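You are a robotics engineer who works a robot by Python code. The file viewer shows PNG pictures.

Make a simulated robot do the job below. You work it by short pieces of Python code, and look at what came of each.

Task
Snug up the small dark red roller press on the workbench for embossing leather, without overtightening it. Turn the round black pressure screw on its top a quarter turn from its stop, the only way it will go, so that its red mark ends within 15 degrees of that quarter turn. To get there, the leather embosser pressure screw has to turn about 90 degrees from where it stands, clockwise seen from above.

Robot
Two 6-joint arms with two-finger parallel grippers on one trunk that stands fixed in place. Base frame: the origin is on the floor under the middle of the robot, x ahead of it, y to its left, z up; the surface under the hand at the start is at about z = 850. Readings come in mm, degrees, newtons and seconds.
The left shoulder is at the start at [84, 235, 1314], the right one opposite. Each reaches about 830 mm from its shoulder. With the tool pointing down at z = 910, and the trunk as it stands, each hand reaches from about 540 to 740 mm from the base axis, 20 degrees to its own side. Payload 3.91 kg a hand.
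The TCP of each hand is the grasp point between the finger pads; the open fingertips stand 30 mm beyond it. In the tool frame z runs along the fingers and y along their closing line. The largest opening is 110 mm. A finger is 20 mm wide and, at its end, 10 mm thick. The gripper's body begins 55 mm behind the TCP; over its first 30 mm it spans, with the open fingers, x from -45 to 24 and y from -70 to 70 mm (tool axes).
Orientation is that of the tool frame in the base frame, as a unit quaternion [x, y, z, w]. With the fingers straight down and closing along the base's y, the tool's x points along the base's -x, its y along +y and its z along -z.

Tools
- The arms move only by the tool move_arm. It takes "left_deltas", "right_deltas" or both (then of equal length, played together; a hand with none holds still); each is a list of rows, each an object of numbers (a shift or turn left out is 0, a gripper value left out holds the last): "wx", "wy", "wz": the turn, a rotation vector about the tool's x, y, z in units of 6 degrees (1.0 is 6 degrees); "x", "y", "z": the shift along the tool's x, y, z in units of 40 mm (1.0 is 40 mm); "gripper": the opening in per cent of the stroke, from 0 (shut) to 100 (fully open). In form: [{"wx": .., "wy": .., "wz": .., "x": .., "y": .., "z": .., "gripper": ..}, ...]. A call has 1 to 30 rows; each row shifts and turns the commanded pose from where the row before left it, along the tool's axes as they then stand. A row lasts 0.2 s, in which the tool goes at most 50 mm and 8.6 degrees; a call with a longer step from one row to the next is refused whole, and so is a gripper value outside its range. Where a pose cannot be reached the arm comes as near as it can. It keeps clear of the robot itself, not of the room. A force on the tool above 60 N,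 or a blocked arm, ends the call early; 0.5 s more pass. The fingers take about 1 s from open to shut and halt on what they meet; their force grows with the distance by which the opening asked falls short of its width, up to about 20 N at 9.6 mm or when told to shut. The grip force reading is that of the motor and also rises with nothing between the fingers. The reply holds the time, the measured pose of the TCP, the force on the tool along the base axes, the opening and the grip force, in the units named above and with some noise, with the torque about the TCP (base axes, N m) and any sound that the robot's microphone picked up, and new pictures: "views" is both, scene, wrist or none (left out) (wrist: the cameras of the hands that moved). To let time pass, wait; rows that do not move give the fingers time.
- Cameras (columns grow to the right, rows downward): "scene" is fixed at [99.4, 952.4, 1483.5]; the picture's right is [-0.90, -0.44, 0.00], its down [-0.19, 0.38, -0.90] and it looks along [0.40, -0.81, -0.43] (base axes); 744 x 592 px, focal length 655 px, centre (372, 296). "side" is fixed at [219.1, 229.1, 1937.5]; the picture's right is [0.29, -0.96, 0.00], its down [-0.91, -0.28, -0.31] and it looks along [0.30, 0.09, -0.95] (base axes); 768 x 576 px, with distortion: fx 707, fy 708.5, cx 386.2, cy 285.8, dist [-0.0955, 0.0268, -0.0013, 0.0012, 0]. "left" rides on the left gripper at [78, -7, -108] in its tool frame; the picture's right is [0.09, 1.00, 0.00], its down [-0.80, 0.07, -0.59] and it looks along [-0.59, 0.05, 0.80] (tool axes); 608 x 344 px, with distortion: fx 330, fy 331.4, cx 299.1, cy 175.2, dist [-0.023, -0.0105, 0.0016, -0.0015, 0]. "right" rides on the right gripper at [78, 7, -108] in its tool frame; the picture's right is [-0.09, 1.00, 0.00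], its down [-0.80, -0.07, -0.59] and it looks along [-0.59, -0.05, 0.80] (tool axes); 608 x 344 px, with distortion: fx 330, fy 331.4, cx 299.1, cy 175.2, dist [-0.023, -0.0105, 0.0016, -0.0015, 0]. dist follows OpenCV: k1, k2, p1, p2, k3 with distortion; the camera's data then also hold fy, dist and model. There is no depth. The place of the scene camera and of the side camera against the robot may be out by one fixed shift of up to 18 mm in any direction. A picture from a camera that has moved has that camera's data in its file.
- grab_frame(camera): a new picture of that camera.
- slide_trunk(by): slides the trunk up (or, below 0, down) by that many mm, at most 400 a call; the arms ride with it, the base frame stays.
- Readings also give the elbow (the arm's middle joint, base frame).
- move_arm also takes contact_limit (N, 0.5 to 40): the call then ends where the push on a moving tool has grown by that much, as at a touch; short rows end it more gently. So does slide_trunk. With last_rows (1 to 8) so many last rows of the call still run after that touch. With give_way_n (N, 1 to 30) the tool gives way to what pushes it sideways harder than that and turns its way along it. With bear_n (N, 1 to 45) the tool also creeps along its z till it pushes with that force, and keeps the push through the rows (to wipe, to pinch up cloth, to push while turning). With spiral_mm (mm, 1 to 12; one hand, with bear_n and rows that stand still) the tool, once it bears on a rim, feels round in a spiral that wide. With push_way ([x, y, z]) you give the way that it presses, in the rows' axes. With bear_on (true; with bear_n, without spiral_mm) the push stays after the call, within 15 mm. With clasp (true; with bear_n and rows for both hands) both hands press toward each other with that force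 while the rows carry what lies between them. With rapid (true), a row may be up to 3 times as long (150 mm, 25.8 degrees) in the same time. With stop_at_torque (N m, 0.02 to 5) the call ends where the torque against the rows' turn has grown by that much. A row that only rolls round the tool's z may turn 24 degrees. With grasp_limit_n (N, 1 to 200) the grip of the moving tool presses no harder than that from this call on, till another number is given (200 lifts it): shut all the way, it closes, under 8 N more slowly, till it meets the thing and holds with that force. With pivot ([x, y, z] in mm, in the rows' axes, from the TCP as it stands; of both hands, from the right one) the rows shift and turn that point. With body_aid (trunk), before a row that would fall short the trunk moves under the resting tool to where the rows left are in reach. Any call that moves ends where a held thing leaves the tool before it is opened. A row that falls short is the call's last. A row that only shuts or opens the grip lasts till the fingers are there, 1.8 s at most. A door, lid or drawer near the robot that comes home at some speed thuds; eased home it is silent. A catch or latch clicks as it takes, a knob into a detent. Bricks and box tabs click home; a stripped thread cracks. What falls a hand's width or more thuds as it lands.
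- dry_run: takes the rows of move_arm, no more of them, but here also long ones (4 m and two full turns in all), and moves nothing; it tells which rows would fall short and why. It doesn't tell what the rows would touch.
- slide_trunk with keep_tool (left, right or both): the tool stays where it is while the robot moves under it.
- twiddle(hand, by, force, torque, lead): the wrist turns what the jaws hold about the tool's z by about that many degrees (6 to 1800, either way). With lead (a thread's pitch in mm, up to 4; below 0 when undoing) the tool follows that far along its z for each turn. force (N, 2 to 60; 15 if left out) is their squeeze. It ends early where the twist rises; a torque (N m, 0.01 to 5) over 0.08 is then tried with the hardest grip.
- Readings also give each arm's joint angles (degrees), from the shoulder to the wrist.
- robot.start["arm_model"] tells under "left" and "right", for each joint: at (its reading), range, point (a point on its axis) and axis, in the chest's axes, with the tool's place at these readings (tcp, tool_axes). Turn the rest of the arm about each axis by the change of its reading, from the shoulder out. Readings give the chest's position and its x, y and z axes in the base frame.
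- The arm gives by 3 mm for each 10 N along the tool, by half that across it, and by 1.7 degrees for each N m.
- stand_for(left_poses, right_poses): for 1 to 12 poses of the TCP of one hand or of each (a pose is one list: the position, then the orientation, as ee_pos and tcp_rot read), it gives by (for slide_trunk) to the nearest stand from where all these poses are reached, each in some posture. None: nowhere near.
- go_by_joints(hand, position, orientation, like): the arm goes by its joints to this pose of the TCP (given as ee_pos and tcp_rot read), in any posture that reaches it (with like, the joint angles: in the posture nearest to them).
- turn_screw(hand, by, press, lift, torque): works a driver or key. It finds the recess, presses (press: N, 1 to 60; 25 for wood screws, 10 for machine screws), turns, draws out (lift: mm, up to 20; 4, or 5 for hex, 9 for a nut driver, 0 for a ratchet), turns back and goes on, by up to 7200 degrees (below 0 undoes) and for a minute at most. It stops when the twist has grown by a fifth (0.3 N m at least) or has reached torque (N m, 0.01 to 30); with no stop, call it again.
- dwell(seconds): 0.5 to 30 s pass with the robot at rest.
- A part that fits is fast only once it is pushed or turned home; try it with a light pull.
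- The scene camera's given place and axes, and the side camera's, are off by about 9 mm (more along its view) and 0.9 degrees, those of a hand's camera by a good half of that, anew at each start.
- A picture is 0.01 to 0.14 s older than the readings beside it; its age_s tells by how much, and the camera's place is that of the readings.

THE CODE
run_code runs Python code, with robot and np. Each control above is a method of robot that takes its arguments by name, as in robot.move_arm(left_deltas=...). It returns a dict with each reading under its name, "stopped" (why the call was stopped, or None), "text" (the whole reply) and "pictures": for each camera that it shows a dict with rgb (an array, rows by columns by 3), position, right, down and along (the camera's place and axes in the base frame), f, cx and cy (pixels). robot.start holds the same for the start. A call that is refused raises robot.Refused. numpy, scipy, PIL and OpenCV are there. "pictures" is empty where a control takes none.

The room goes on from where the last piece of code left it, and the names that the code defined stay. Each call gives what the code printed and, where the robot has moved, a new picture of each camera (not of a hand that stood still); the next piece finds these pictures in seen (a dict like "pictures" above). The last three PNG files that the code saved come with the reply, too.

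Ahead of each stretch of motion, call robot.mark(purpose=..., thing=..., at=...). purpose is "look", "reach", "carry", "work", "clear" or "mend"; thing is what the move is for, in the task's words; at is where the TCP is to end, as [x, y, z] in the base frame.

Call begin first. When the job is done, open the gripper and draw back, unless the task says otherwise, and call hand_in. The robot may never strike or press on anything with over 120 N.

Request:
begin()

```text
The code runs in /workdir/runs/start0.
clock: 0.0
left_ee_pos: [355.4, 475.1, 1398.6]
left_tcp_rot: [0.0, 1.0, 0.0, 0.0]
left_wrist_force: [-0.2, -0.3, 0.3]
left_moment: [-0.02, 0.01, -0.01]
left_opening: 109.6
left_gripper_force: 0.1
left_joint angles: [14.7, 129.0, 0.0, 98.4, 130.6, -98.6, 10.2]
left_elbow: [66.6, 509.5, 1533.0]
right_ee_pos: [596.0, 93.6, 1401.1]
right_tcp_rot: [0.0, 1.0, -0.001, -0.001]
right_wrist_force: [-0.1, 1.1, -0.2]
right_moment: [-0.02, 0.0, 0.03]
right_opening: 110.1
right_gripper_force: 0.0
right_joint angles: [121.3, -8.1, 0.0, 4.0, 27.7, -115.1, 33.8]
right_elbow: [361.2, -51.9, 1483.6]
trunk travel left (down, up): [-808.0, 132.0]
chest position: [4.5, 4.8, 1312.3]
chest axes: [[1.0, -0.0002, -0.0036], [0.0002, 1.0, -0.0028], [0.0036, 0.0028, 1.0]]
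at 0 s; pictures: scene, right, left, side
```

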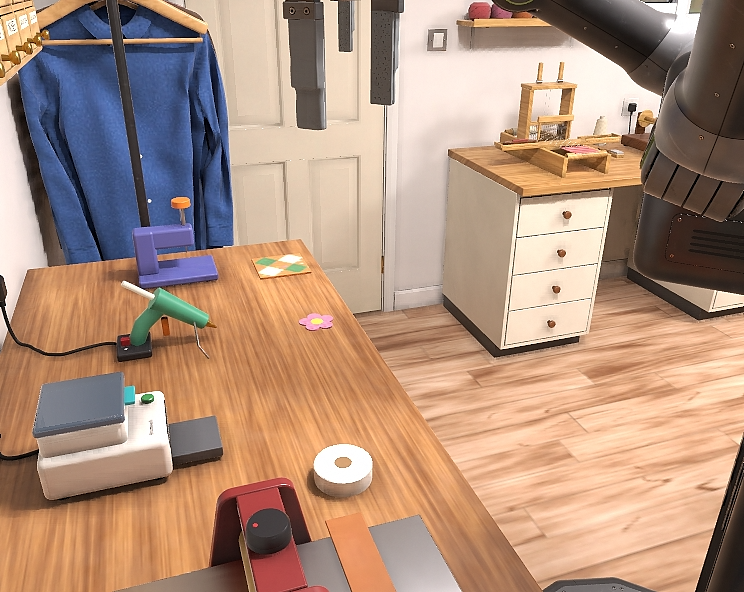

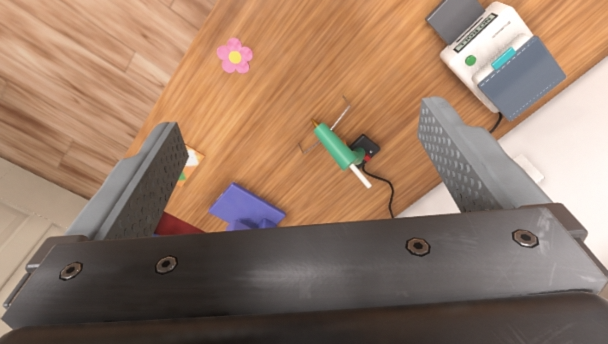

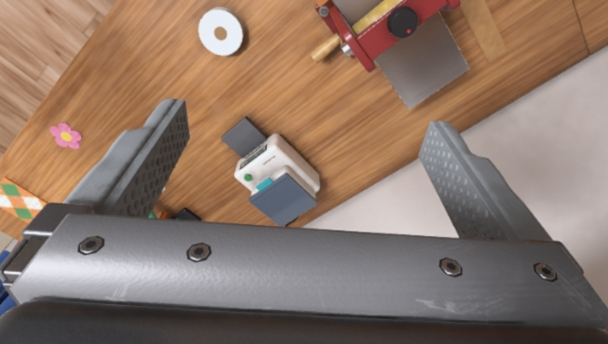

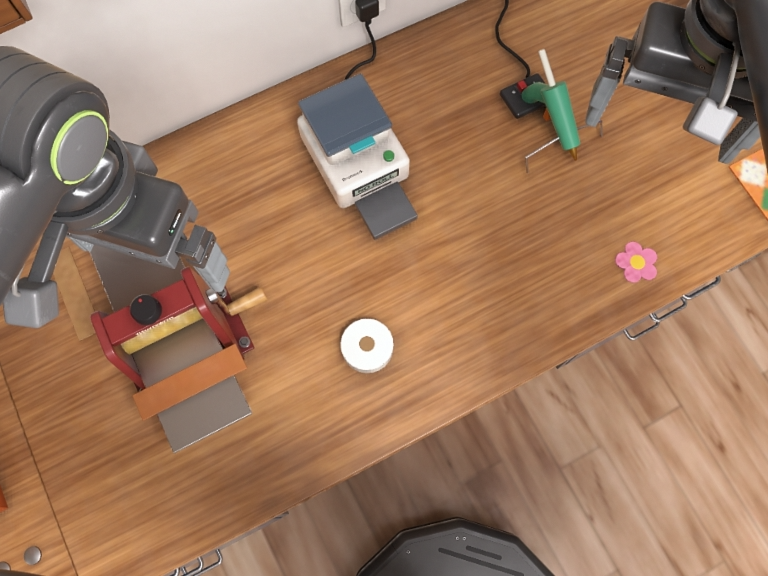

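```python
from PIL import Image
import cv2
P=robot.start['pictures']
for k,v in P.items():
    print(k,{a:b for a,b in v.items() if a!='rgb'})
def crop(p,box,s,name):
    im=Image.fromarray(p['rgb']).crop(box); im=im.resize((im.width*s,im.height*s),Image.BICUBIC); im.save(name)
crop(P['scene'],(200,470,340,592),7,'a.png')
crop(P['side'],(85,250,285,410),5,'b.png')
crop(P['left'],(320,0,480,110),6,'c.png')
print(robot.start['arm_model'])
print(robot.start.keys())
```

```text
scene {'position': array([  99.4,  952.4, 1483.5]), 'right': array([-0.8991, -0.4378,  0.    ]), 'down': array([-0.187 ,  0.3841, -0.9042]), 'along': array([ 0.3958, -0.8129, -0.4272]), 'f': 654.7, 'cx': 372.0, 'cy': 296.0, 'age_s': 0.035}
right {'position': array([ 517.6,  100.4, 1509.3]), 'right': array([8.830e-02, 9.961e-01, 1.000e-04]), 'down': array([ 0.8005, -0.0709,  0.595 ]), 'along': array([ 0.5927, -0.0525, -0.8037]), 'f': 330.0, 'cx': 299.1, 'cy': 175.2, 'fy': 331.4, 'dist': array([-0.023 , -0.0105,  0.0016, -0.0015,  0.    ]), 'model': 'radial', 'age_s': 0.025}
left {'position': array([ 276.3,  467.8, 1506.9]), 'right': array([-8.630e-02,  9.963e-01,  6.000e-04]), 'down': array([0.8017, 0.0691, 0.5938]), 'along': array([ 0.5915,  0.0517, -0.8046]), 'f': 330.0, 'cx': 299.1, 'cy': 175.2, 'fy': 331.4, 'dist': array([-0.023 , -0.0105,  0.0016, -0.0015,  0.    ]), 'model': 'radial', 'age_s': 0.024}
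side {'position': array([ 219.1,  229.1, 1937.5]), 'right': array([ 0.2896, -0.9571,  0.    ]), 'down': array([-0.9089, -0.2751, -0.3133]), 'along': array([ 0.2999,  0.0907, -0.9497]), 'f': 707.0, 'cx': 386.2, 'cy': 285.8, 'fy': 708.5, 'dist': array([-0.0955,  0.0268, -0.0013,  0.0012,  0.    ]), 'model': 'radial', 'age_s': 0.033}
{'left': {'at': [14.66, 129.01, 0.0, 98.43, 130.61, -98.61, 10.23], 'range': [[-66.0, 170.0], [-23.0, 147.0], [0.0, 0.0], [2.0, 144.0], [-164.0, 164.0], [-115.0, 115.0], [-172.0, 172.0]], 'point': [[75.2, 161.3, 0.9], [79.6, 231.2, 1.7], [68.2, 313.0, 66.6], [61.1, 502.5, 223.0], [152.0, 501.3, 250.4], [343.7, 466.4, 281.0], [344.0, 466.7, 226.0]], 'axis': [[0.0009, -0.9682, -0.2501], [0.9665, -0.0633, 0.2486], [0.0, 0.0, 0.0], [0.2327, 0.6243, -0.7457], [-0.9719, 0.1768, -0.1553], [-0.178, -0.984, -0.0065], [-0.0068, -0.0054, 1.0]], 'slides': [False, False, False, False, False, False, False], 'tcp': [345.0, 467.4, 91.0], 'tool_axes': [[-1.0, 0.0004, -0.0068], [0.0004, 1.0, 0.0054], [0.0068, 0.0054, -1.0]]}, 'right': {'at': [121.27, -8.13, 0.0, 3.99, 27.74, -115.14, 33.76], 'range': [[-66.0, 170.0], [-23.0, 147.0], [0.0, 0.0], [2.0, 144.0], [-164.0, 164.0], [-115.0, 115.0], [-172.0, 172.0]], 'point': [[75.2, -168.7, 0.0], [89.9, -232.2, 25.4], [172.7, -181.0, 64.7], [355.5, -57.3, 173.0], [436.6, -14.3, 197.0], [584.6, 84.5, 282.0], [584.9, 84.7, 227.0]], 'axis': [[-0.0009, -0.9696, 0.2447], [0.5221, -0.2092, -0.8269], [0.0, 0.0, 0.0], [0.325, -0.8475, 0.4196], [0.7503, 0.5011, 0.4311], [0.5556, -0.8314, -0.0004], [0.0056, 0.0043, -1.0]], 'slides': [False, False, False, False, False, False, False], 'tcp': [585.6, 85.3, 92.0], 'tool_axes': [[-1.0, 0.0002, -0.0056], [0.0002, 1.0, 0.0043], [0.0056, 0.0043, -1.0]]}}
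dict_keys(['stopped', 'text', 'clock', 'left_ee_pos', 'left_tcp_rot', 'left_wrist_force', 'left_moment', 'left_opening', 'left_gripper_force', 'left_joint angles', 'left_elbow', 'right_ee_pos', 'right_tcp_rot', 'right_wrist_force', 'right_moment', 'right_opening', 'right_gripper_force', 'right_joint angles', 'right_elbow', 'trunk travel left (down, up)', 'chest position', 'chest axes', 'pictures', 'arm_model'])
at 0 s; pictures: a.png, b.png, c.png
```

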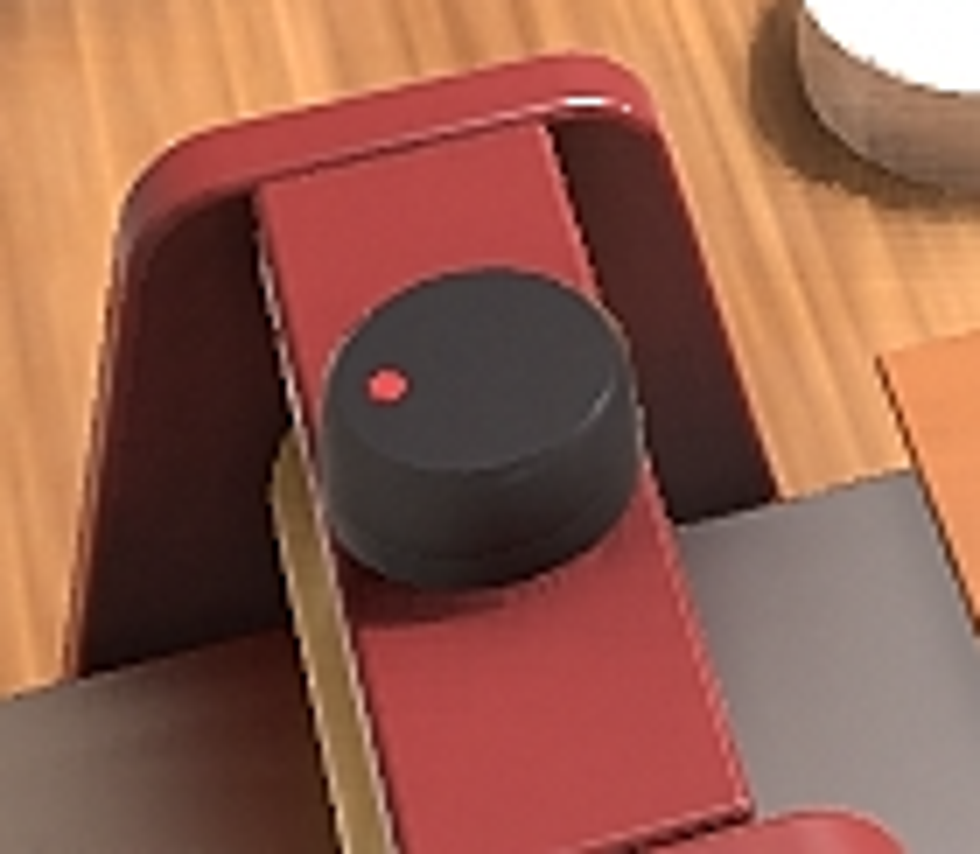

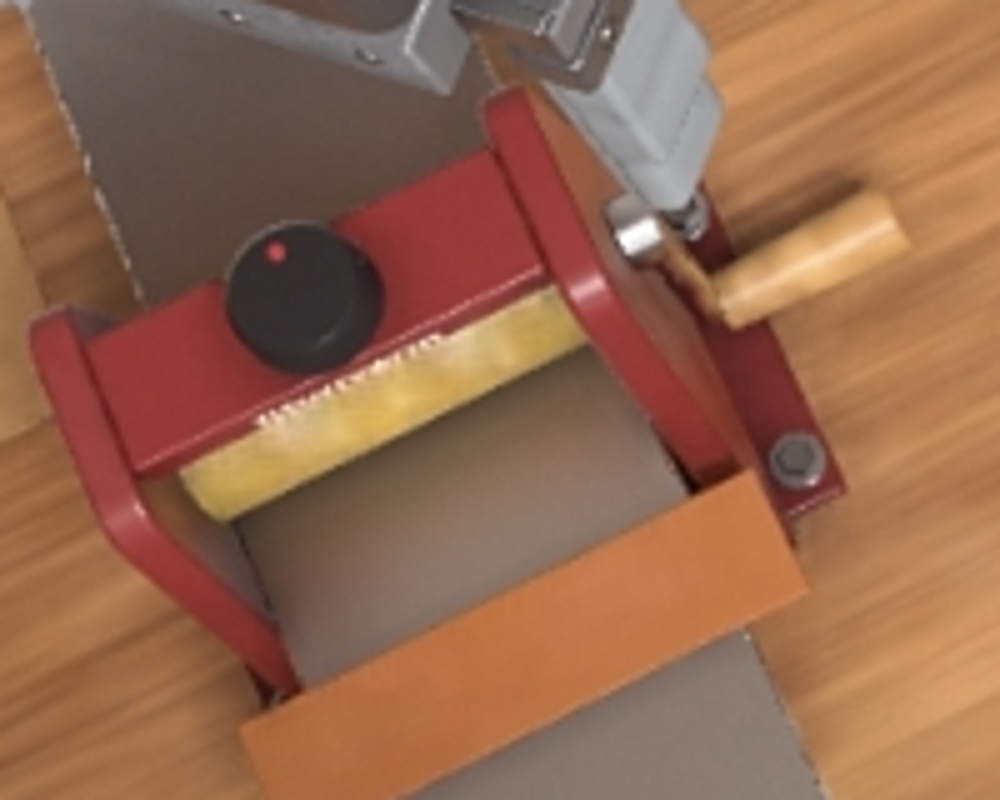

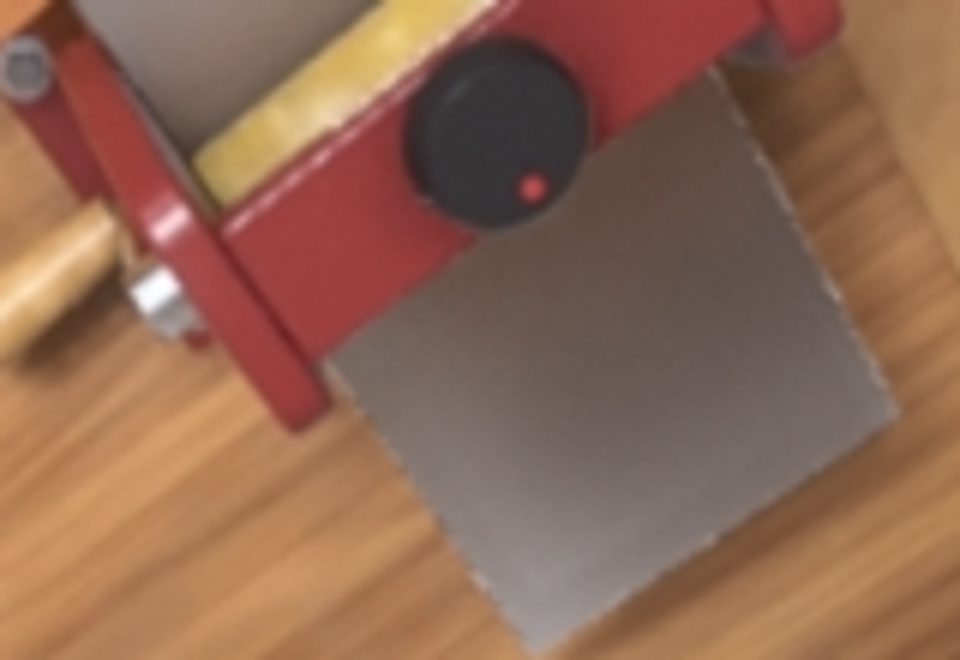

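```python
def Kd(p):
    K=np.array([[p['f'],0,p['cx']],[0,p.get('fy',p['f']),p['cy']],[0,0,1.]])
    return K,np.array(p.get('dist',np.zeros(5)),float)
def ray(p,uv):
    K,d=Kd(p)
    x,y=cv2.undistortPoints(np.array([[uv]],float),K,d)[0,0]
    r=x*np.array(p['right'])+y*np.array(p['down'])+np.array(p['along'])
    return np.array(p['position'],float),r/np.linalg.norm(r)
def proj(p,X):
    K,d=Kd(p)
    R=np.array([p['right'],p['down'],p['along']])
    Xc=(np.atleast_2d(X)-p['position'])@R.T
    return cv2.projectPoints(Xc,np.zeros(3),np.zeros(3),K,d)[0][:,0]
def tri(rs):
    A=np.zeros((3,3));b=np.zeros(3)
    for o,r in rs:
        M=np.eye(3)-np.outer(r,r);A+=M;b+=M@o
    X=np.linalg.solve(A,b)
    return X,[round(np.linalg.norm(np.cross(X-o,r)),1) for o,r in rs]
def onz(p,uv,z):
    o,r=ray(p,uv);return o+r*(z-o[2])/r[2]
sc=lambda u,v:(200+u/7-.5,470+v/7-.5)
sd=lambda u,v:(85+u/5-.5,250+v/5-.5)
lf=lambda u,v:(320+u/6-.5,v/6-.5)
pts={'dot':(sc(386,385),sd(276,251),lf(533,188)),
'top':(sc(477,368),sd(293,286),lf(504,142)),
'bridge corner crank-near':(sc(543,124),sd(545,268),lf(226,234)),
'bridge corner crank-far':(sc(258,186),sd(494,150),lf(316,362))}
for n,(a,b,c) in pts.items():
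    rs=[ray(P['scene'],a),ray(P['side'],b),ray(P['left'],c)]
    print(n,tri(rs),tri(rs[:2]),tri([rs[0],rs[2]]),tri(rs[1:]),sep='\n  ')
# table things
for n,(a,b,c) in {'tape':((343,462),(367,344),(221,33)),'flower':((316,321),(637,262),(66,135)),'btn':((148,397),(388,155.5),(248,177))}.items():
    print(n,tri([ray(P['scene'],a),ray(P['side'],b),ray(P['left'],c)]))
```

```text
dot
  (array([ 373.62130047,  615.03199897, 1066.10996905]), [np.float64(1.9), np.float64(8.9), np.float64(10.6)])
  (array([ 380.02428912,  614.08909154, 1064.63101494]), [np.float64(3.1), np.float64(3.1)])
  (array([ 367.77534774,  616.37665243, 1068.65235234]), [np.float64(5.8), np.float64(5.8)])
  (array([ 377.59837657,  624.43328456, 1040.78991932]), [np.float64(9.7), np.float64(9.7)])
top
  (array([ 365.80511638,  607.00403388, 1065.37601485]), [np.float64(1.8), np.float64(9.3), np.float64(11.0)])
  (array([ 372.35740674,  606.22842827, 1063.89190136]), [np.float64(3.4), np.float64(3.4)])
  (array([ 359.87009538,  608.24576467, 1067.665232  ]), [np.float64(6.0), np.float64(6.0)])
  (array([ 365.185461  ,  607.0736869 , 1064.10170639]), [np.float64(10.2), np.float64(10.2)])
bridge corner crank-near
  (array([ 393.29651978,  552.92784223, 1049.23079003]), [np.float64(1.9), np.float64(9.5), np.float64(11.2)])
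  (array([ 400.25255101,  550.3792694 , 1047.22278614]), [np.float64(3.0), np.float64(3.0)])
  (array([ 386.18267692,  556.13114585, 1054.27799219]), [np.float64(5.6), np.float64(5.6)])
  (array([ 402.24031792,  565.1140581 , 1004.15967075]), [np.float64(9.6), np.float64(9.6)])
bridge corner crank-far
  (array([ 420.47851396,  579.18788932, 1048.07846861]), [np.float64(3.1), np.float64(9.3), np.float64(12.0)])
  (array([ 428.0404016 ,  576.58486191, 1046.21411269]), [np.float64(2.1), np.float64(2.1)])
  (array([ 412.89136432,  582.4190025 , 1053.65958651]), [np.float64(6.4), np.float64(6.4)])
  (array([439.83836196, 604.03441928, 968.58722261]), [np.float64(8.8), np.float64(8.8)])
tape (array([441.46106296, 335.60074358, 897.42130323]), [np.float64(4.3), np.float64(11.1), np.float64(14.7)])
flower (array([702.40680493, -39.47923455, 869.33147872]), [np.float64(12.3), np.float64(11.9), np.float64(23.2)])
btn (array([727.67683644, 387.8875693 , 944.49495693]), [np.float64(8.9), np.float64(12.2), np.float64(20.2)])
at 0 s; pictures: none, as the robot has not moved
```

```python
from scipy.spatial.transform import Rotation as Rot
def rows_to(p0,q0,p1,q1,n,g0=None,g1=None,ease=True):
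    R0=Rot.from_quat(q0);R1=Rot.from_quat(q1);rv=(R0.inv()*R1).as_rotvec()
    p0=np.array(p0,float);p1=np.array(p1,float)
    t=np.linspace(0,1,n+1); s=(0.5*t+0.5*(3*t**2-2*t**3)) if ease else t
    out=[]
    for a,b in zip(s[:-1],s[1:]):
        Ra=R0*Rot.from_rotvec(rv*a)
        d=Ra.inv().apply((p1-p0)*(b-a))/40; w=np.degrees(rv*(b-a))/6
        r=dict(x=float(d[0]),y=float(d[1]),z=float(d[2]),wx=float(w[0]),wy=float(w[1]),wz=float(w[2]))
        if g1 is not None: r['gripper']=float(g0+(g1-g0)*b)
        out.append(r)
    return out
S=robot.start
qd=[0,1,0,0]
r1=rows_to(S['left_ee_pos'],S['left_tcp_rot'],[361,608,1150],qd,9,100,64)
r2=rows_to([361,608,1150],qd,[361,608,1082],qd,4)
r3=[dict(wz=1.5)]*10
print(robot.dry_run(left_deltas=r1+r2+r3)['text'])
print('shelf',tri([ray(P['scene'],(44,47)),ray(P['side'],(29,21))]))
```

```text
left hand would fall short: row 3, 4, 5, 6, 7, 8, 9, 10, 11, 12, 13, 14, 15, 16, 17, 18, 19, 20, 21, 22, 23 (row 3: the arm can't take that pose from this posture; short by 28.0 mm and 0.0 degrees; another posture of the arm reaches the last pose; with body_aid the robot looks for a place from which the rows are in reach)
shelf (array([ 505.65844963,  631.13230042, 1451.96086523]), [np.float64(7.0), np.float64(7.0)])
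at 0 s; pictures: scene, side
```

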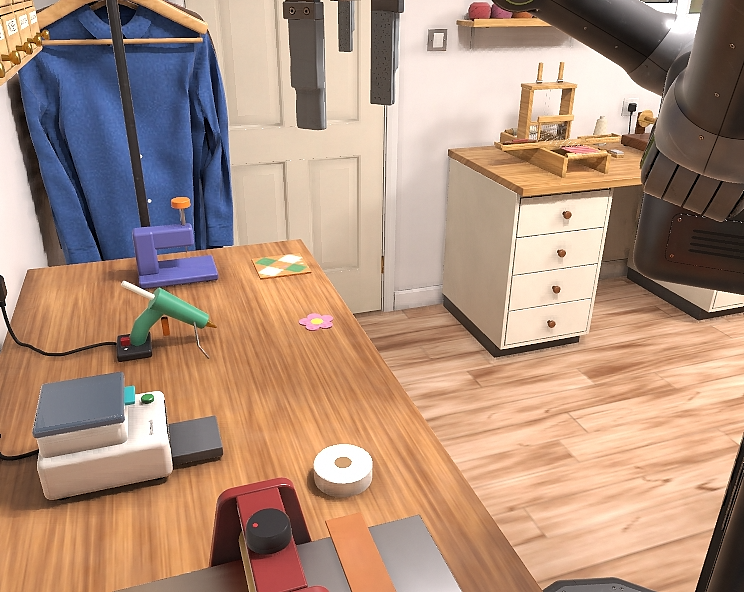

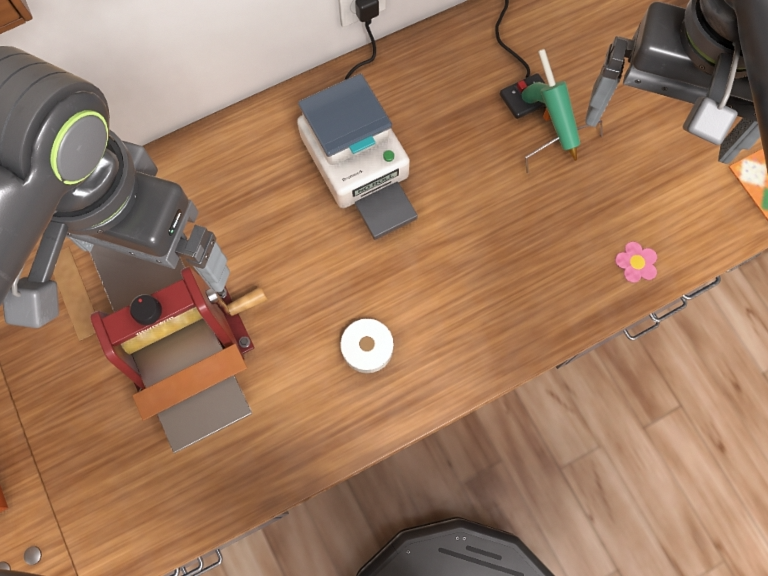

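```python
from scipy.optimize import least_squares
M=S['arm_model']['left']
C0=np.array(S['chest position']);CA=np.array(S['chest axes']).T
def fk(q,dz=0,full=False):
    R=np.eye(3);t=np.zeros(3);pts=[]
    for i in range(7):
        a=np.array(M['axis'][i]);p=np.array(M['point'][i])
        pts.append(R@p+t)
        Ri=Rot.from_rotvec(a*np.radians(q[i]-M['at'][i])).as_matrix()
        t=t+R@(p-Ri@p);R=R@Ri
    tcp=R@np.array(M['tcp'])+t;Rt=R@np.array(M['tool_axes']).T
    W=lambda x:C0+CA@x+[0,0,dz]
    if full:return W(tcp),CA@Rt,[W(x) for x in pts]
    return W(tcp),CA@Rt
idx=[0,1,3,4,5,6]
lo=np.array(M['range'])[idx,0];hi=np.array(M['range'])[idx,1]
def ex(x):
    q=np.zeros(7);q[idx]=x;return q
def ik(p,Rm,q0,dz=0):
    def f(x):
        a,B=fk(ex(x),dz)
        return np.r_[a-p,300*Rot.from_matrix(B@Rm.T).as_rotvec()]
    r=least_squares(f,np.clip(np.array(q0)[idx],lo+1e-3,hi-1e-3),bounds=(lo,hi))
    return ex(r.x),np.linalg.norm(r.fun)
np.set_printoptions(precision=1,suppress=True,linewidth=150)
Rd=Rot.from_quat(qd).as_matrix()
print(fk(M['at'],full=True))
q=np.array(M['at'])
for s in np.linspace(0,1,11):
    p=np.array(S['left_ee_pos'])*(1-s)+s*np.array([361,608,1150])
    q,e=ik(p,Rd,q);print(p,q,round(e,1))
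rng=np.random.default_rng(0)
for dz in (100,0,-100,-200,-300):
  sols=[]
  for k in range(30):
    q,e=ik(np.array([361,608,1082]),Rd,ex(rng.uniform(lo,hi)),dz)
    if e<1 and not any(np.abs(q-s).max()<2 for s in sols):sols.append(q)
  for s in sols:print(dz,s,fk(s,dz,True)[2][3])
print(robot.stand_for(left_poses=[[361,608,1150]+qd,[361,608,1082]+qd]))
crop(P['scene'],(0,0,120,120),7,'a.png')
crop(P['side'],(0,0,120,120),7,'b.png')
```

```text
(array([ 349.9,  472.4, 1400.7]), array([[-1.,  0.,  0.],
       [ 0.,  1.,  0.],
       [-0.,  0., -1.]]), [array([  79.7,  166.1, 1312.5]), array([  84.2,  236. , 1313.1]), array([  73. ,  318. , 1377.8]), array([  66.5,  507.9, 1533.7]), array([ 157.5,  506.8, 1560.7]), array([ 349.3,  471.9, 1590.8]), array([ 349.4,  472.1, 1535.8])])
[ 355.4  475.1 1398.6] [ 12.4 130.1   0.   97.3 131.3 -97.2   8.7] 0.0
[ 356.   488.4 1373.7] [ 15.3 122.8   0.   99.2 125.  -99.6  11.7] 0.0
[ 356.5  501.7 1348.9] [  26.1  107.6    0.   101.1  113.6 -111.2   18.1] 0.0
[ 357.1  515.  1324. ] [  21.6  107.1    0.   100.1  111.5 -108.4   15.6] 9.7
[ 357.6  528.3 1299.2] [  16.3  107.1    0.    98.9  110.  -104.7   12.8] 17.2
[ 358.2  541.5 1274.3] [  10.9  107.1    0.    97.5  108.7 -100.5   10. ] 22.6
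[ 358.8  554.8 1249.4] [  5.4 107.1   0.   96.  107.8 -96.    7.2] 25.7
[ 359.3  568.1 1224.6] [ -0.1 107.2   0.   94.5 107.3 -91.2   4.3] 26.4
[ 359.9  581.4 1199.7] [ -5.6 107.2   0.   93.  107.1 -86.2   1.5] 24.7
[ 360.4  594.7 1174.9] [-11.1 107.2   0.   91.5 107.3 -80.9  -1.3] 20.8
[ 361.  608. 1150.] [-16.4 107.2   0.   90.2 107.8 -75.6  -4. ] 14.6
100 [ -7.1  73.9   0.   88.5  74.2 -82.7  -3.2] [  75.5  572.6 1314.3]
0 [-15.6  96.1   0.   93.2  95.8 -74.6  -0.7] [  81.1  584.9 1347.1]
0 [-40.3 118.1   0.   91.8 121.  -50.2  -9.8] [ 137.7  552.  1449.6]
0 [-40.2 118.    0.   91.9 -59.2  50.3 170.3] [ 137.2  552.2 1449.3]
-300 [   6.5  120.9    0.    75.3  118.8 -103.7  -11.3] [  90.3  535.9 1194.1]
-300 [  6.6 120.9   0.   75.3 -61.3 103.7 168.7] [  90.2  536.1 1193.8]
{'stopped': None, 'text': 'by: 100.0', 'by': 100.0, 'pictures': {}}
at 0 s; pictures: scene, side, a.png, b.png
```

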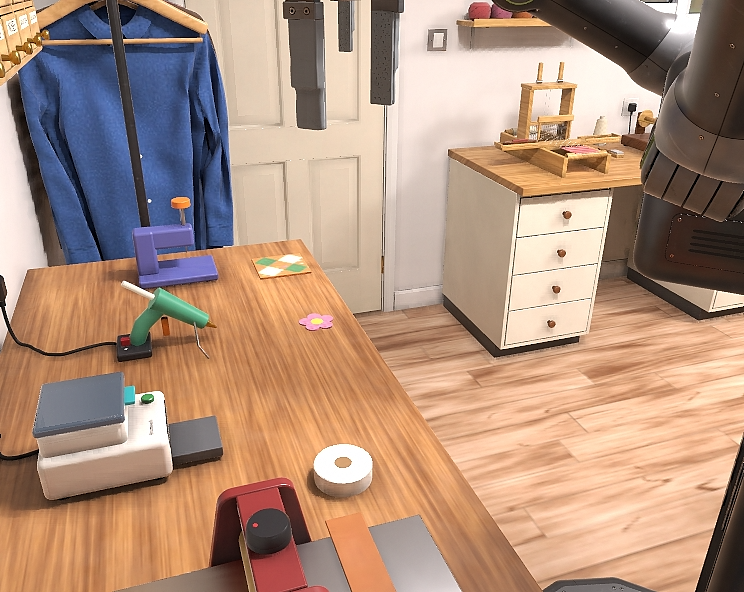

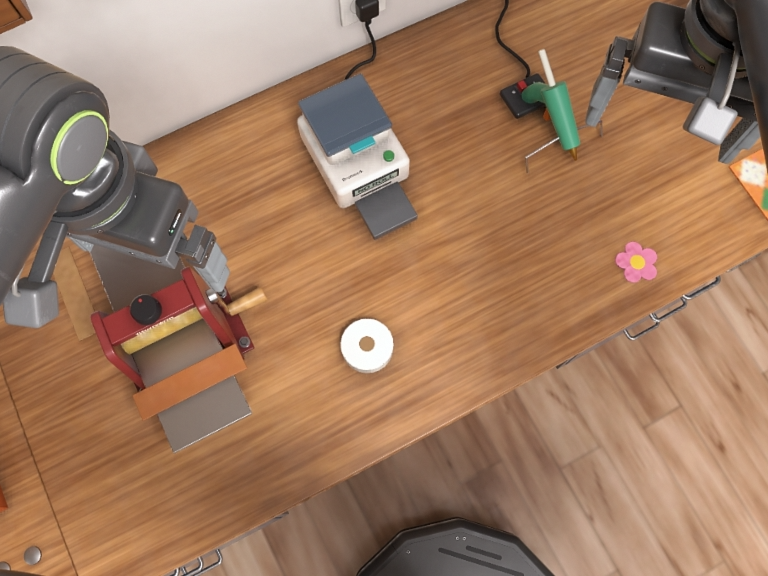

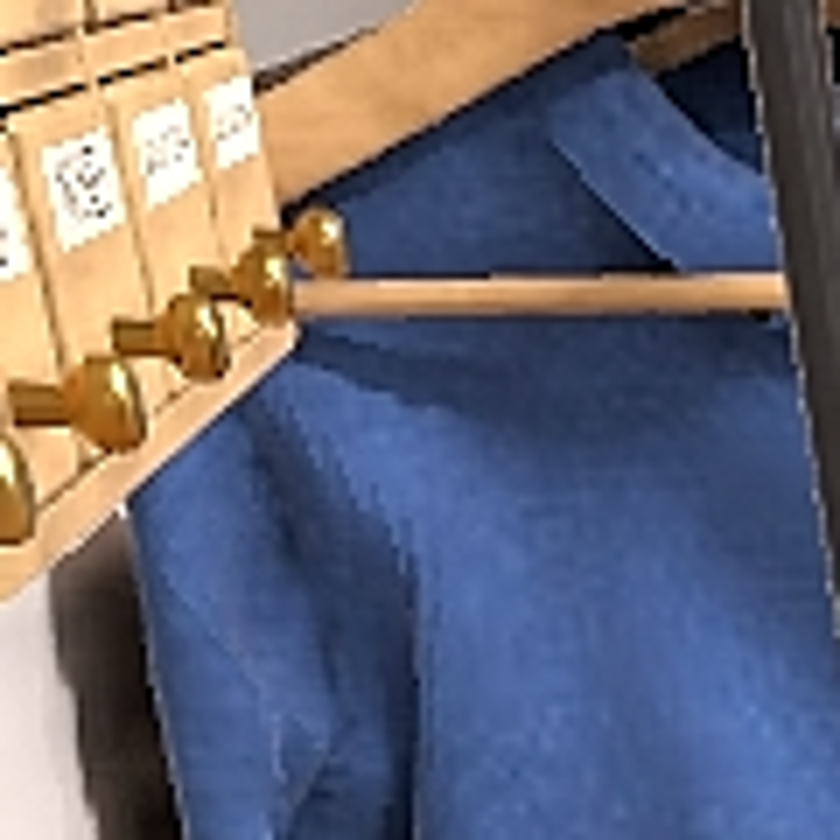

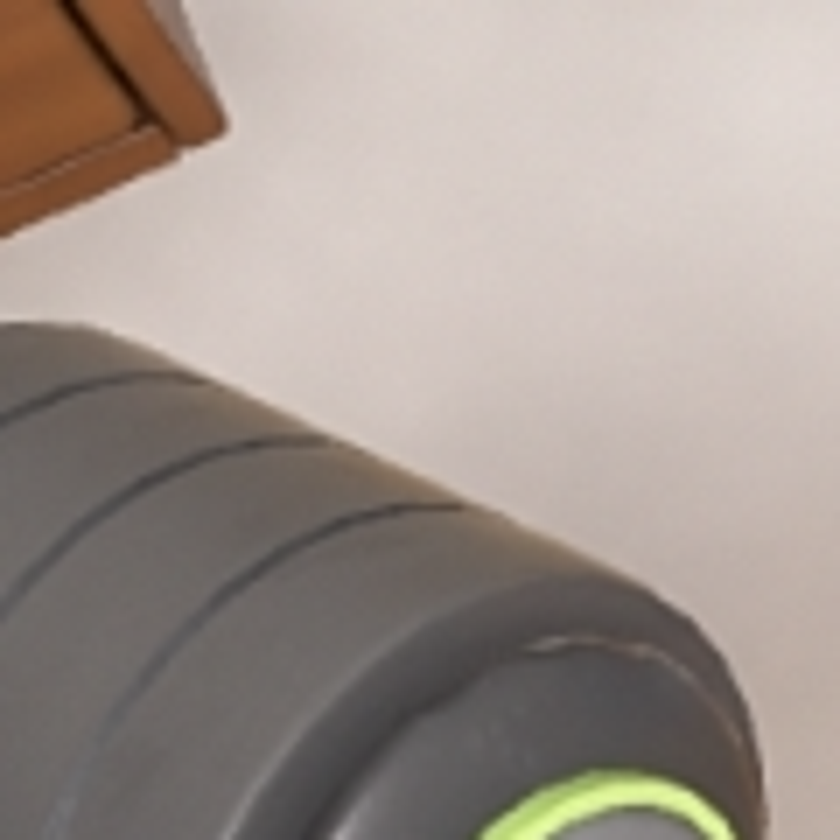

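```python
e1=onz(P['side'],(290,510),850);e2=onz(P['side'],(760,255),850);d=(e2-e1)/np.linalg.norm(e2-e1);n=np.array([-d[1],d[0],0]);print(e1,e2,n*100)
print('cabinet front n.p',n@[505,631,0],'knob',n@[363,607,0])
for dz in (40,50,60,80,100):
    for z in (1170,1082):
        print(dz,z,ik(np.array([361,608,z]),Rd,[-50,135,0,92,135,-45,-10],dz),ik(np.array([361,608,z]),Rd,[-7,74,0,88,74,-82,-3],dz))
qa,e=ik(np.array(S['left_ee_pos']),Rd,M['at'],100);print('keep tool',qa,e)
qb,e=ik(np.array([361,608,1165]),Rd,[-7,74,0,88,74,-82,-3],100)
for q0 in (qa,np.array(M['at'])):
  for s in np.linspace(0,1,9):
    p,Rm,pt=fk(q0*(1-s)+qb*s,100,True);print(p,Rm[:,2]*100,'wrist',pt[5],round(n@pt[5]),'elbow',pt[3])
```

```text
[186.6 368.4 850. ] [ 796.5 -253.7  850. ] [71.4 70.   0. ]
cabinet front n.p 802.3511434901931 knob 684.1504925554527
40 1170 (array([-19.9, 107.2,   0. ,  91.3, 107.7, -71.3,  -3.8]), np.float64(9.699782726548461)) (array([-19.9, 107.2,   0. ,  91.3, 107.7, -71.3,  -3.8]), np.float64(9.69978272667833))
40 1082 (array([-57.2, 128.4,   0. ,  89.4, 139.8, -35.9, -21.6]), np.float64(3.7462881825096226e-13)) (array([-10.5,  85.6,   0. ,  92.1,  85.4, -80. ,  -0.5]), np.float64(3.195273079203729e-13))
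50 1170 (array([-21.6, 107.2,   0. ,  91.8, 107.6, -69.2,  -3.7]), np.float64(6.860391188196193)) (array([-21.6, 107.2,   0. ,  91.8, 107.6, -69.2,  -3.7]), np.float64(6.860391188225865))
50 1082 (array([-60.7, 130.4,   0. ,  88.7, 144.8, -33.4, -25.1]), np.float64(2.6599502323970057e-13)) (array([ -9.8,  83.4,   0. ,  91.6,  83.3, -80.7,  -0.8]), np.float64(1.8890807114068716e-11))
60 1170 (array([-23.4, 107.2,   0. ,  92.4, 107.5, -67. ,  -3.6]), np.float64(3.7526343108896145)) (array([-23.4, 107.2,   0. ,  92.4, 107.5, -67. ,  -3.6]), np.float64(3.752634310760945))
60 1082 (array([-64. , 132.4,   0. ,  87.9, 150.1, -31.2, -28.9]), np.float64(2.196191210835538e-13)) (array([ -9.1,  81.4,   0. ,  91.1,  81.4, -81.3,  -1.2]), np.float64(5.33434816870448e-13))
80 1170 (array([-35.6, 115. ,   0. ,  92.3, 116.7, -54.6,  -7.6]), np.float64(1.4498633822507318e-12)) (array([-17.7,  99.3,   0. ,  93.2,  99. , -72.3,  -1.2]), np.float64(4.653078868481768e-12))
80 1082 (array([-66. , 133.1,   0. ,  89. , 151.6, -27.9, -29.9]), np.float64(10.842540586131172)) (array([ -8. ,  77.5,   0. ,  89.9,  77.6, -82.2,  -2.1]), np.float64(1.524545640882548e-13))
100 1170 (array([-46.1, 121.7,   0. ,  91.2, 126.7, -45. , -13.1]), np.float64(1.93108839856395e-13)) (array([-13.4,  92.4,   0. ,  93. ,  92.1, -76.9,  -0.3]), np.float64(4.716343838873169e-13))
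100 1082 (array([-66. , 132.2,   0. ,  91.2, 148.5, -25.2, -27.5]), np.float64(27.166213276274913)) (array([ -7.1,  73.9,   0. ,  88.5,  74.2, -82.7,  -3.2]), np.float64(4.661646426771375e-13))
keep tool [  19.5  107.1    0.   109.3  113.1 -102.9   23.8] 8.05123888069145
[ 361.7  472.8 1400.2] [  -1.3    0.5 -100. ] wrist [ 364.2  471.9 1590.2] 590 elbow [  98.7  569.  1522. ]
[ 374.3  485.9 1375.1] [  -0.5   -1.7 -100. ] wrist [ 375.3  489.1 1565.1] 610 elbow [ 102.4  572.6 1509.3]
[ 384.   500.4 1348.2] [   0.2   -3.2 -100. ] wrist [ 383.5  506.5 1538.1] 628 elbow [ 104.3  575.9 1496.2]
[ 390.3  516.1 1319.7] [  0.9  -4.2 -99.9] wrist [ 388.7  524.  1509.6] 644 elbow [ 104.4  578.9 1482.7]
[ 392.9  532.9 1290. ] [  1.3  -4.5 -99.9] wrist [ 390.4  541.5 1479.8] 658 elbow [ 102.7  581.5 1469. ]
[ 391.5  550.7 1259.2] [  1.5  -4.2 -99.9] wrist [ 388.7  558.7 1449.1] 669 elbow [  99.1  583.5 1455.4]
[ 385.9  569.3 1227.9] [  1.4  -3.3 -99.9] wrist [ 383.3  575.7 1417.8] 677 elbow [  93.7  585.1 1442.1]
[ 375.8  588.5 1196.3] [   0.9   -1.9 -100. ] wrist [ 374.1  592.2 1386.3] 682 elbow [  86.6  586.2 1429.3]
[ 361.  608. 1165.] [  -0.    0. -100.] wrist [ 361.  608. 1355.] 683 elbow [  77.8  586.6 1417.1]
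[ 349.9  472.4 1500.7] [   0.3    0.3 -100. ] wrist [ 349.3  471.9 1690.8] 580 elbow [  66.5  507.9 1633.7]
[ 366.8  494.3 1465.6] [   0.8   -0.3 -100. ] wrist [ 365.3  495.  1655.6] 607 elbow [  79.5  524.9 1611.5]
[ 379.8  515.1 1427.5] [   1.1   -0.8 -100. ] wrist [ 377.7  516.7 1617.5] 631 elbow [  89.5  540.2 1587. ]
[ 388.6  534.8 1387. ] [   1.3   -1.1 -100. ] wrist [ 386.  537. 1577.] 652 elbow [  96.2  553.6 1560.6]
[ 392.8  553.1 1344.5] [   1.4   -1.3 -100. ] wrist [ 390.1  555.6 1534.5] 667 elbow [  99.5  564.9 1532.8]
[ 392.3  569.7 1300.6] [   1.4   -1.3 -100. ] wrist [ 389.7  572.2 1490.5] 679 elbow [  99.3  574.  1504. ]
[ 386.9  584.6 1255.6] [   1.1   -1.  -100. ] wrist [ 384.8  586.6 1445.6] 685 elbow [  95.5  580.7 1474.8]
[ 376.5  597.4 1210.2] [   0.7   -0.6 -100. ] wrist [ 375.2  598.6 1400.2] 687 elbow [  88.3  584.9 1445.7]
[ 361.  608. 1165.] [  -0.    0. -100.] wrist [ 361.  608. 1355.] 683 elbow [  77.8  586.6 1417.1]
at 0 s; pictures: none, as the robot has not moved
```

```python
H1=[345,598,1175]
robot.mark(purpose='reach',thing='pressure screw',at=H1)
r=robot.slide_trunk(by=100);print(r['text'])
r=robot.go_by_joints(hand='left',position=H1,orientation=qd,like=[-13,88,0,96,88,-78,0]);print(r['text'])
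```

```text
clock: 1.7
left_ee_pos: [355.2, 476.3, 1498.5]
left_tcp_rot: [0.0, 1.0, -0.001, -0.001]
left_wrist_force: [-0.4, 0.3, -1.3]
left_moment: [0.0, -0.02, -0.01]
left_opening: 109.6
left_gripper_force: 0.1
left_joint angles: [14.7, 128.7, 0.0, 98.6, 130.4, -98.6, 10.4]
left_elbow: [65.6, 504.5, 1633.7]
right_ee_pos: [596.0, 94.2, 1499.6]
right_tcp_rot: [0.0, 1.0, -0.002, -0.002]
right_wrist_force: [-1.1, 0.1, 0.0]
right_moment: [0.0, 0.0, -0.01]
right_opening: 110.1
right_gripper_force: 0.0
right_joint angles: [121.1, -8.3, 0.0, 4.1, 27.7, -115.2, 33.8]
right_elbow: [360.4, -53.0, 1586.3]
trunk travel left (down, up): [-908.0, 32.0]
chest position: [5.5, 4.4, 1414.5]
chest axes: [[1.0, 0.0, -0.0037], [0.0, 1.0, -0.003], [0.0037, 0.003, 1.0]]
Traceback (most recent call last):
  File "code6", line 5, in <module>
    r=robot.go_by_joints(hand='left',position=H1,orientation=qd,like=[-13,88,0,96,88,-78,0]);print(r['text'])
Refused: it found no way there; nothing moved
at 2 s; pictures: scene, right, left, side
```

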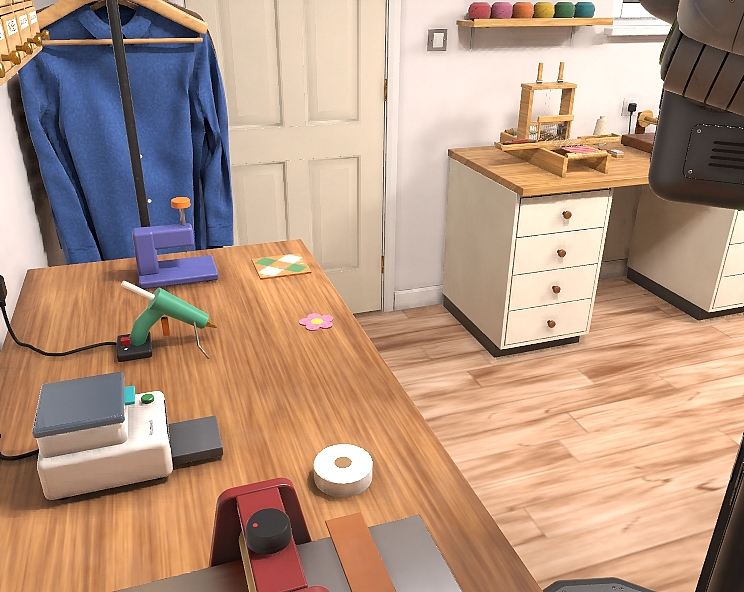

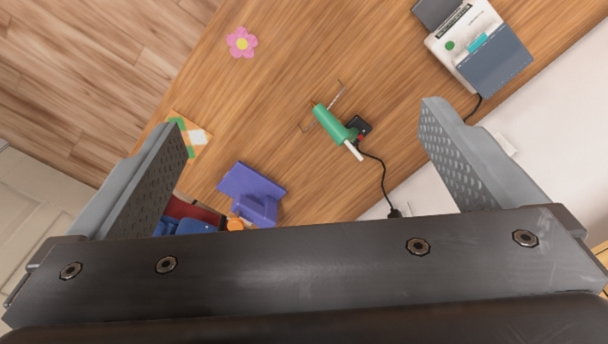

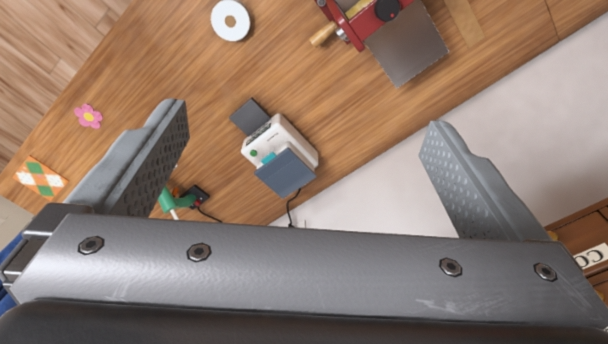

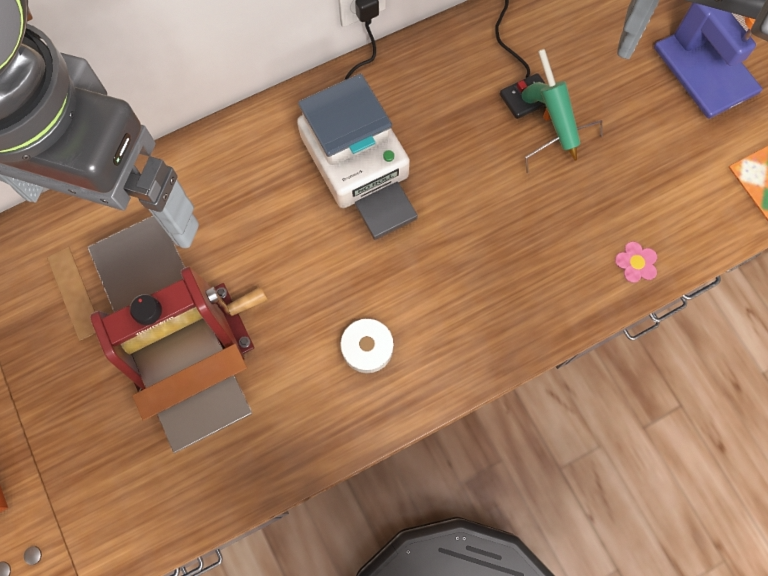

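```python
cur=r
P1=dict(seen)
C0=np.array(cur['chest position']);CA=np.array(cur['chest axes']).T
for H in ([345,598,1175],[350,600,1150],[335,585,1160],[361,608,1130],[361,608,1082]):
    print(H,ik(np.array(H),Rd,[-7,74,0,88,74,-82,-3]),ik(np.array(H),Rd,[-50,135,0,92,135,-45,-10]))
    print('   ',robot.dry_run(left_deltas=rows_to(cur['left_ee_pos'],cur['left_tcp_rot'],H,qd,12))['text'])
    print('   ',robot.stand_for(left_poses=[H+qd])['text'])
```

```text
[345, 598, 1175] (array([-30.2, 107.1,   0. ,  96.1, 105.9, -59.3,  -1.5]), np.float64(3.64595280887182)) (array([-30.2, 107.1,   0. ,  96.1, 105.9, -59.3,  -1.5]), np.float64(3.6459528054627537))
    left hand would fall short: row 3, 4, 5, 6, 7, 8, 9, 10, 11, 12 (row 3: the arm can't take that pose from this posture; short by 20.0 mm and 0.0 degrees; the last pose is in reach with the trunk moved by -350.0 mm; with body_aid the robot looks for a place from which the rows are in reach)
    by: -400.0
[350, 600, 1150] (array([-17.4,  91.9,   0. ,  95.4,  90.9, -73. ,   1.2]), np.float64(1.497915749591599e-13)) (array([-50. , 122.2,   0. ,  93.6, 126.3, -39.8, -12. ]), np.float64(3.416413463792622e-11))
    left hand would fall short: row 3, 4, 5, 6, 7, 8, 9, 10, 11, 12 (row 3: joint 5 at its end (1 is at the shoulder); short by 24.0 mm and 0.0 degrees; another posture of the arm reaches the last pose; with body_aid the robot looks for a place from which the rows are in reach)
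    by: 0.0
[335, 585, 1160] (array([-32.8, 107.1,   0. ,  99.4, 103.9, -56.1,   1.6]), np.float64(4.956157481670937)) (array([-32.8, 107.1,   0. ,  99.4, 103.9, -56.1,   1.6]), np.float64(4.95615748049914))
    left hand would fall short: row 3, 4, 5, 6, 7, 8, 9, 10, 11, 12 (row 3: joint 5 at its end (1 is at the shoulder); short by 24.0 mm and 0.0 degrees; the last pose is in reach with the trunk moved by -400.0 mm; with body_aid the robot looks for a place from which the rows are in reach)
    by: -400.0
[361, 608, 1130] (array([ -9.8,  82.8,   0. ,  91.5,  82.8, -80.7,  -1. ]), np.float64(6.268575647246432e-12)) (array([-61.9, 131. ,   0. ,  88.5, 146.5, -32.5, -26.4]), np.float64(1.1017147359297662e-10))
    left hand would fall short: row 3, 4, 5, 6, 7, 8, 9, 10, 11, 12 (row 3: the arm can't take that pose from this posture; short by 25.0 mm and 0.0 degrees; another posture of the arm reaches the last pose; with body_aid the robot looks for a place from which the rows are in reach)
    by: 0.0
[361, 608, 1082] (array([ -7.3,  73.7,   0. ,  88.4,  74. , -82.5,  -3.4]), np.float64(2.404496614151351e-13)) (array([-66. , 131.9,   0. ,  91.4, 148.1, -25. , -27.2]), np.float64(28.596508676185234))
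    left hand would fall short: row 3, 4, 5, 6, 7, 8, 9, 10, 11, 12 (row 3: the arm can't take that pose from this posture; short by 34.0 mm and 0.0 degrees; another posture of the arm reaches the last pose; with body_aid the robot looks for a place from which the rows are in reach)
    by: 0.0
at 2 s; pictures: scene, side
```

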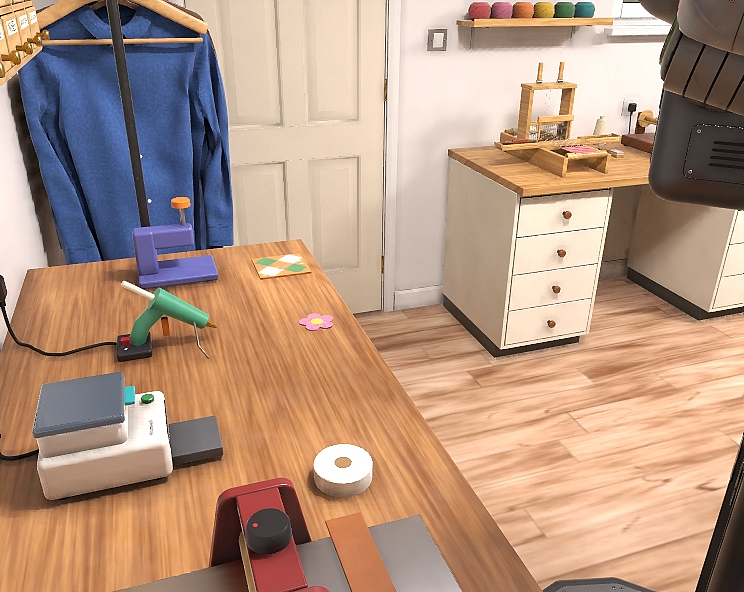

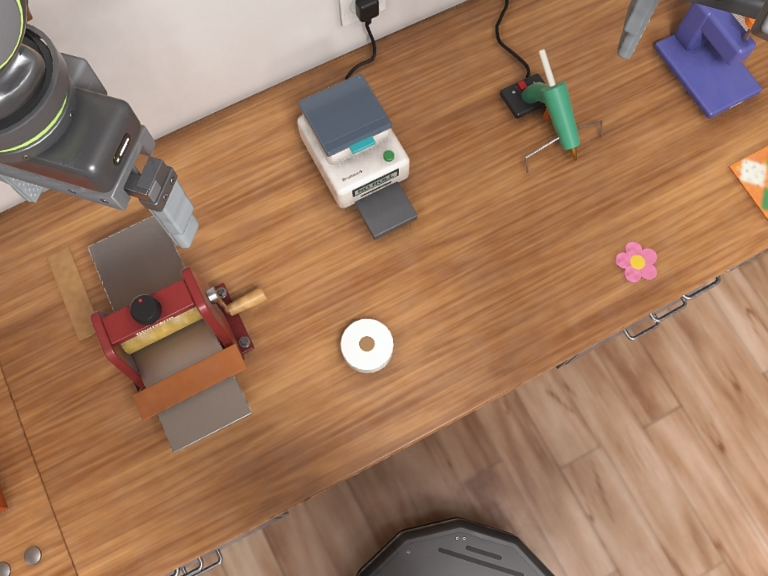

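```python
H1=[357,606,1150]
qb,e=ik(np.array(H1),Rd,[-7,74,0,88,74,-82,-3]);print(qb,e)
robot.mark(purpose='reach',thing='pressure screw',at=H1)
r=robot.go_by_joints(hand='left',position=H1,orientation=qd,like=[float(x) for x in qb]);print(r['text']);cur=r
```

```text
[-13.4  88.7   0.   93.3  88.4 -77.1   0. ] 1.5009641877402938e-12
clock: 3.7
left_ee_pos: [359.4, 607.5, 1148.4]
left_tcp_rot: [0.003, 1.0, -0.003, -0.001]
left_wrist_force: [-0.2, -0.3, -1.0]
left_moment: [0.0, -0.01, -0.01]
left_opening: 109.6
left_gripper_force: 0.1
left_joint angles: [-14.3, 89.8, 0.0, 93.8, 89.4, -76.1, 0.0]
left_elbow: [77.0, 587.4, 1411.3]
right_ee_pos: [596.1, 92.7, 1500.0]
right_tcp_rot: [0.0, 1.0, -0.001, -0.002]
right_wrist_force: [-0.6, -0.4, 0.1]
right_moment: [0.03, 0.0, -0.05]
right_opening: 110.1
right_gripper_force: 0.1
right_joint angles: [120.7, -8.1, 0.0, 4.9, 27.6, -115.6, 33.9]
right_elbow: [364.4, -55.2, 1585.8]
trunk travel left (down, up): [-908.0, 32.0]
chest position: [5.5, 4.6, 1414.5]
chest axes: [[1.0, 0.0, -0.0037], [0.0, 1.0, -0.0031], [0.0037, 0.0031, 1.0]]
at 4 s; pictures: scene, left, side
```

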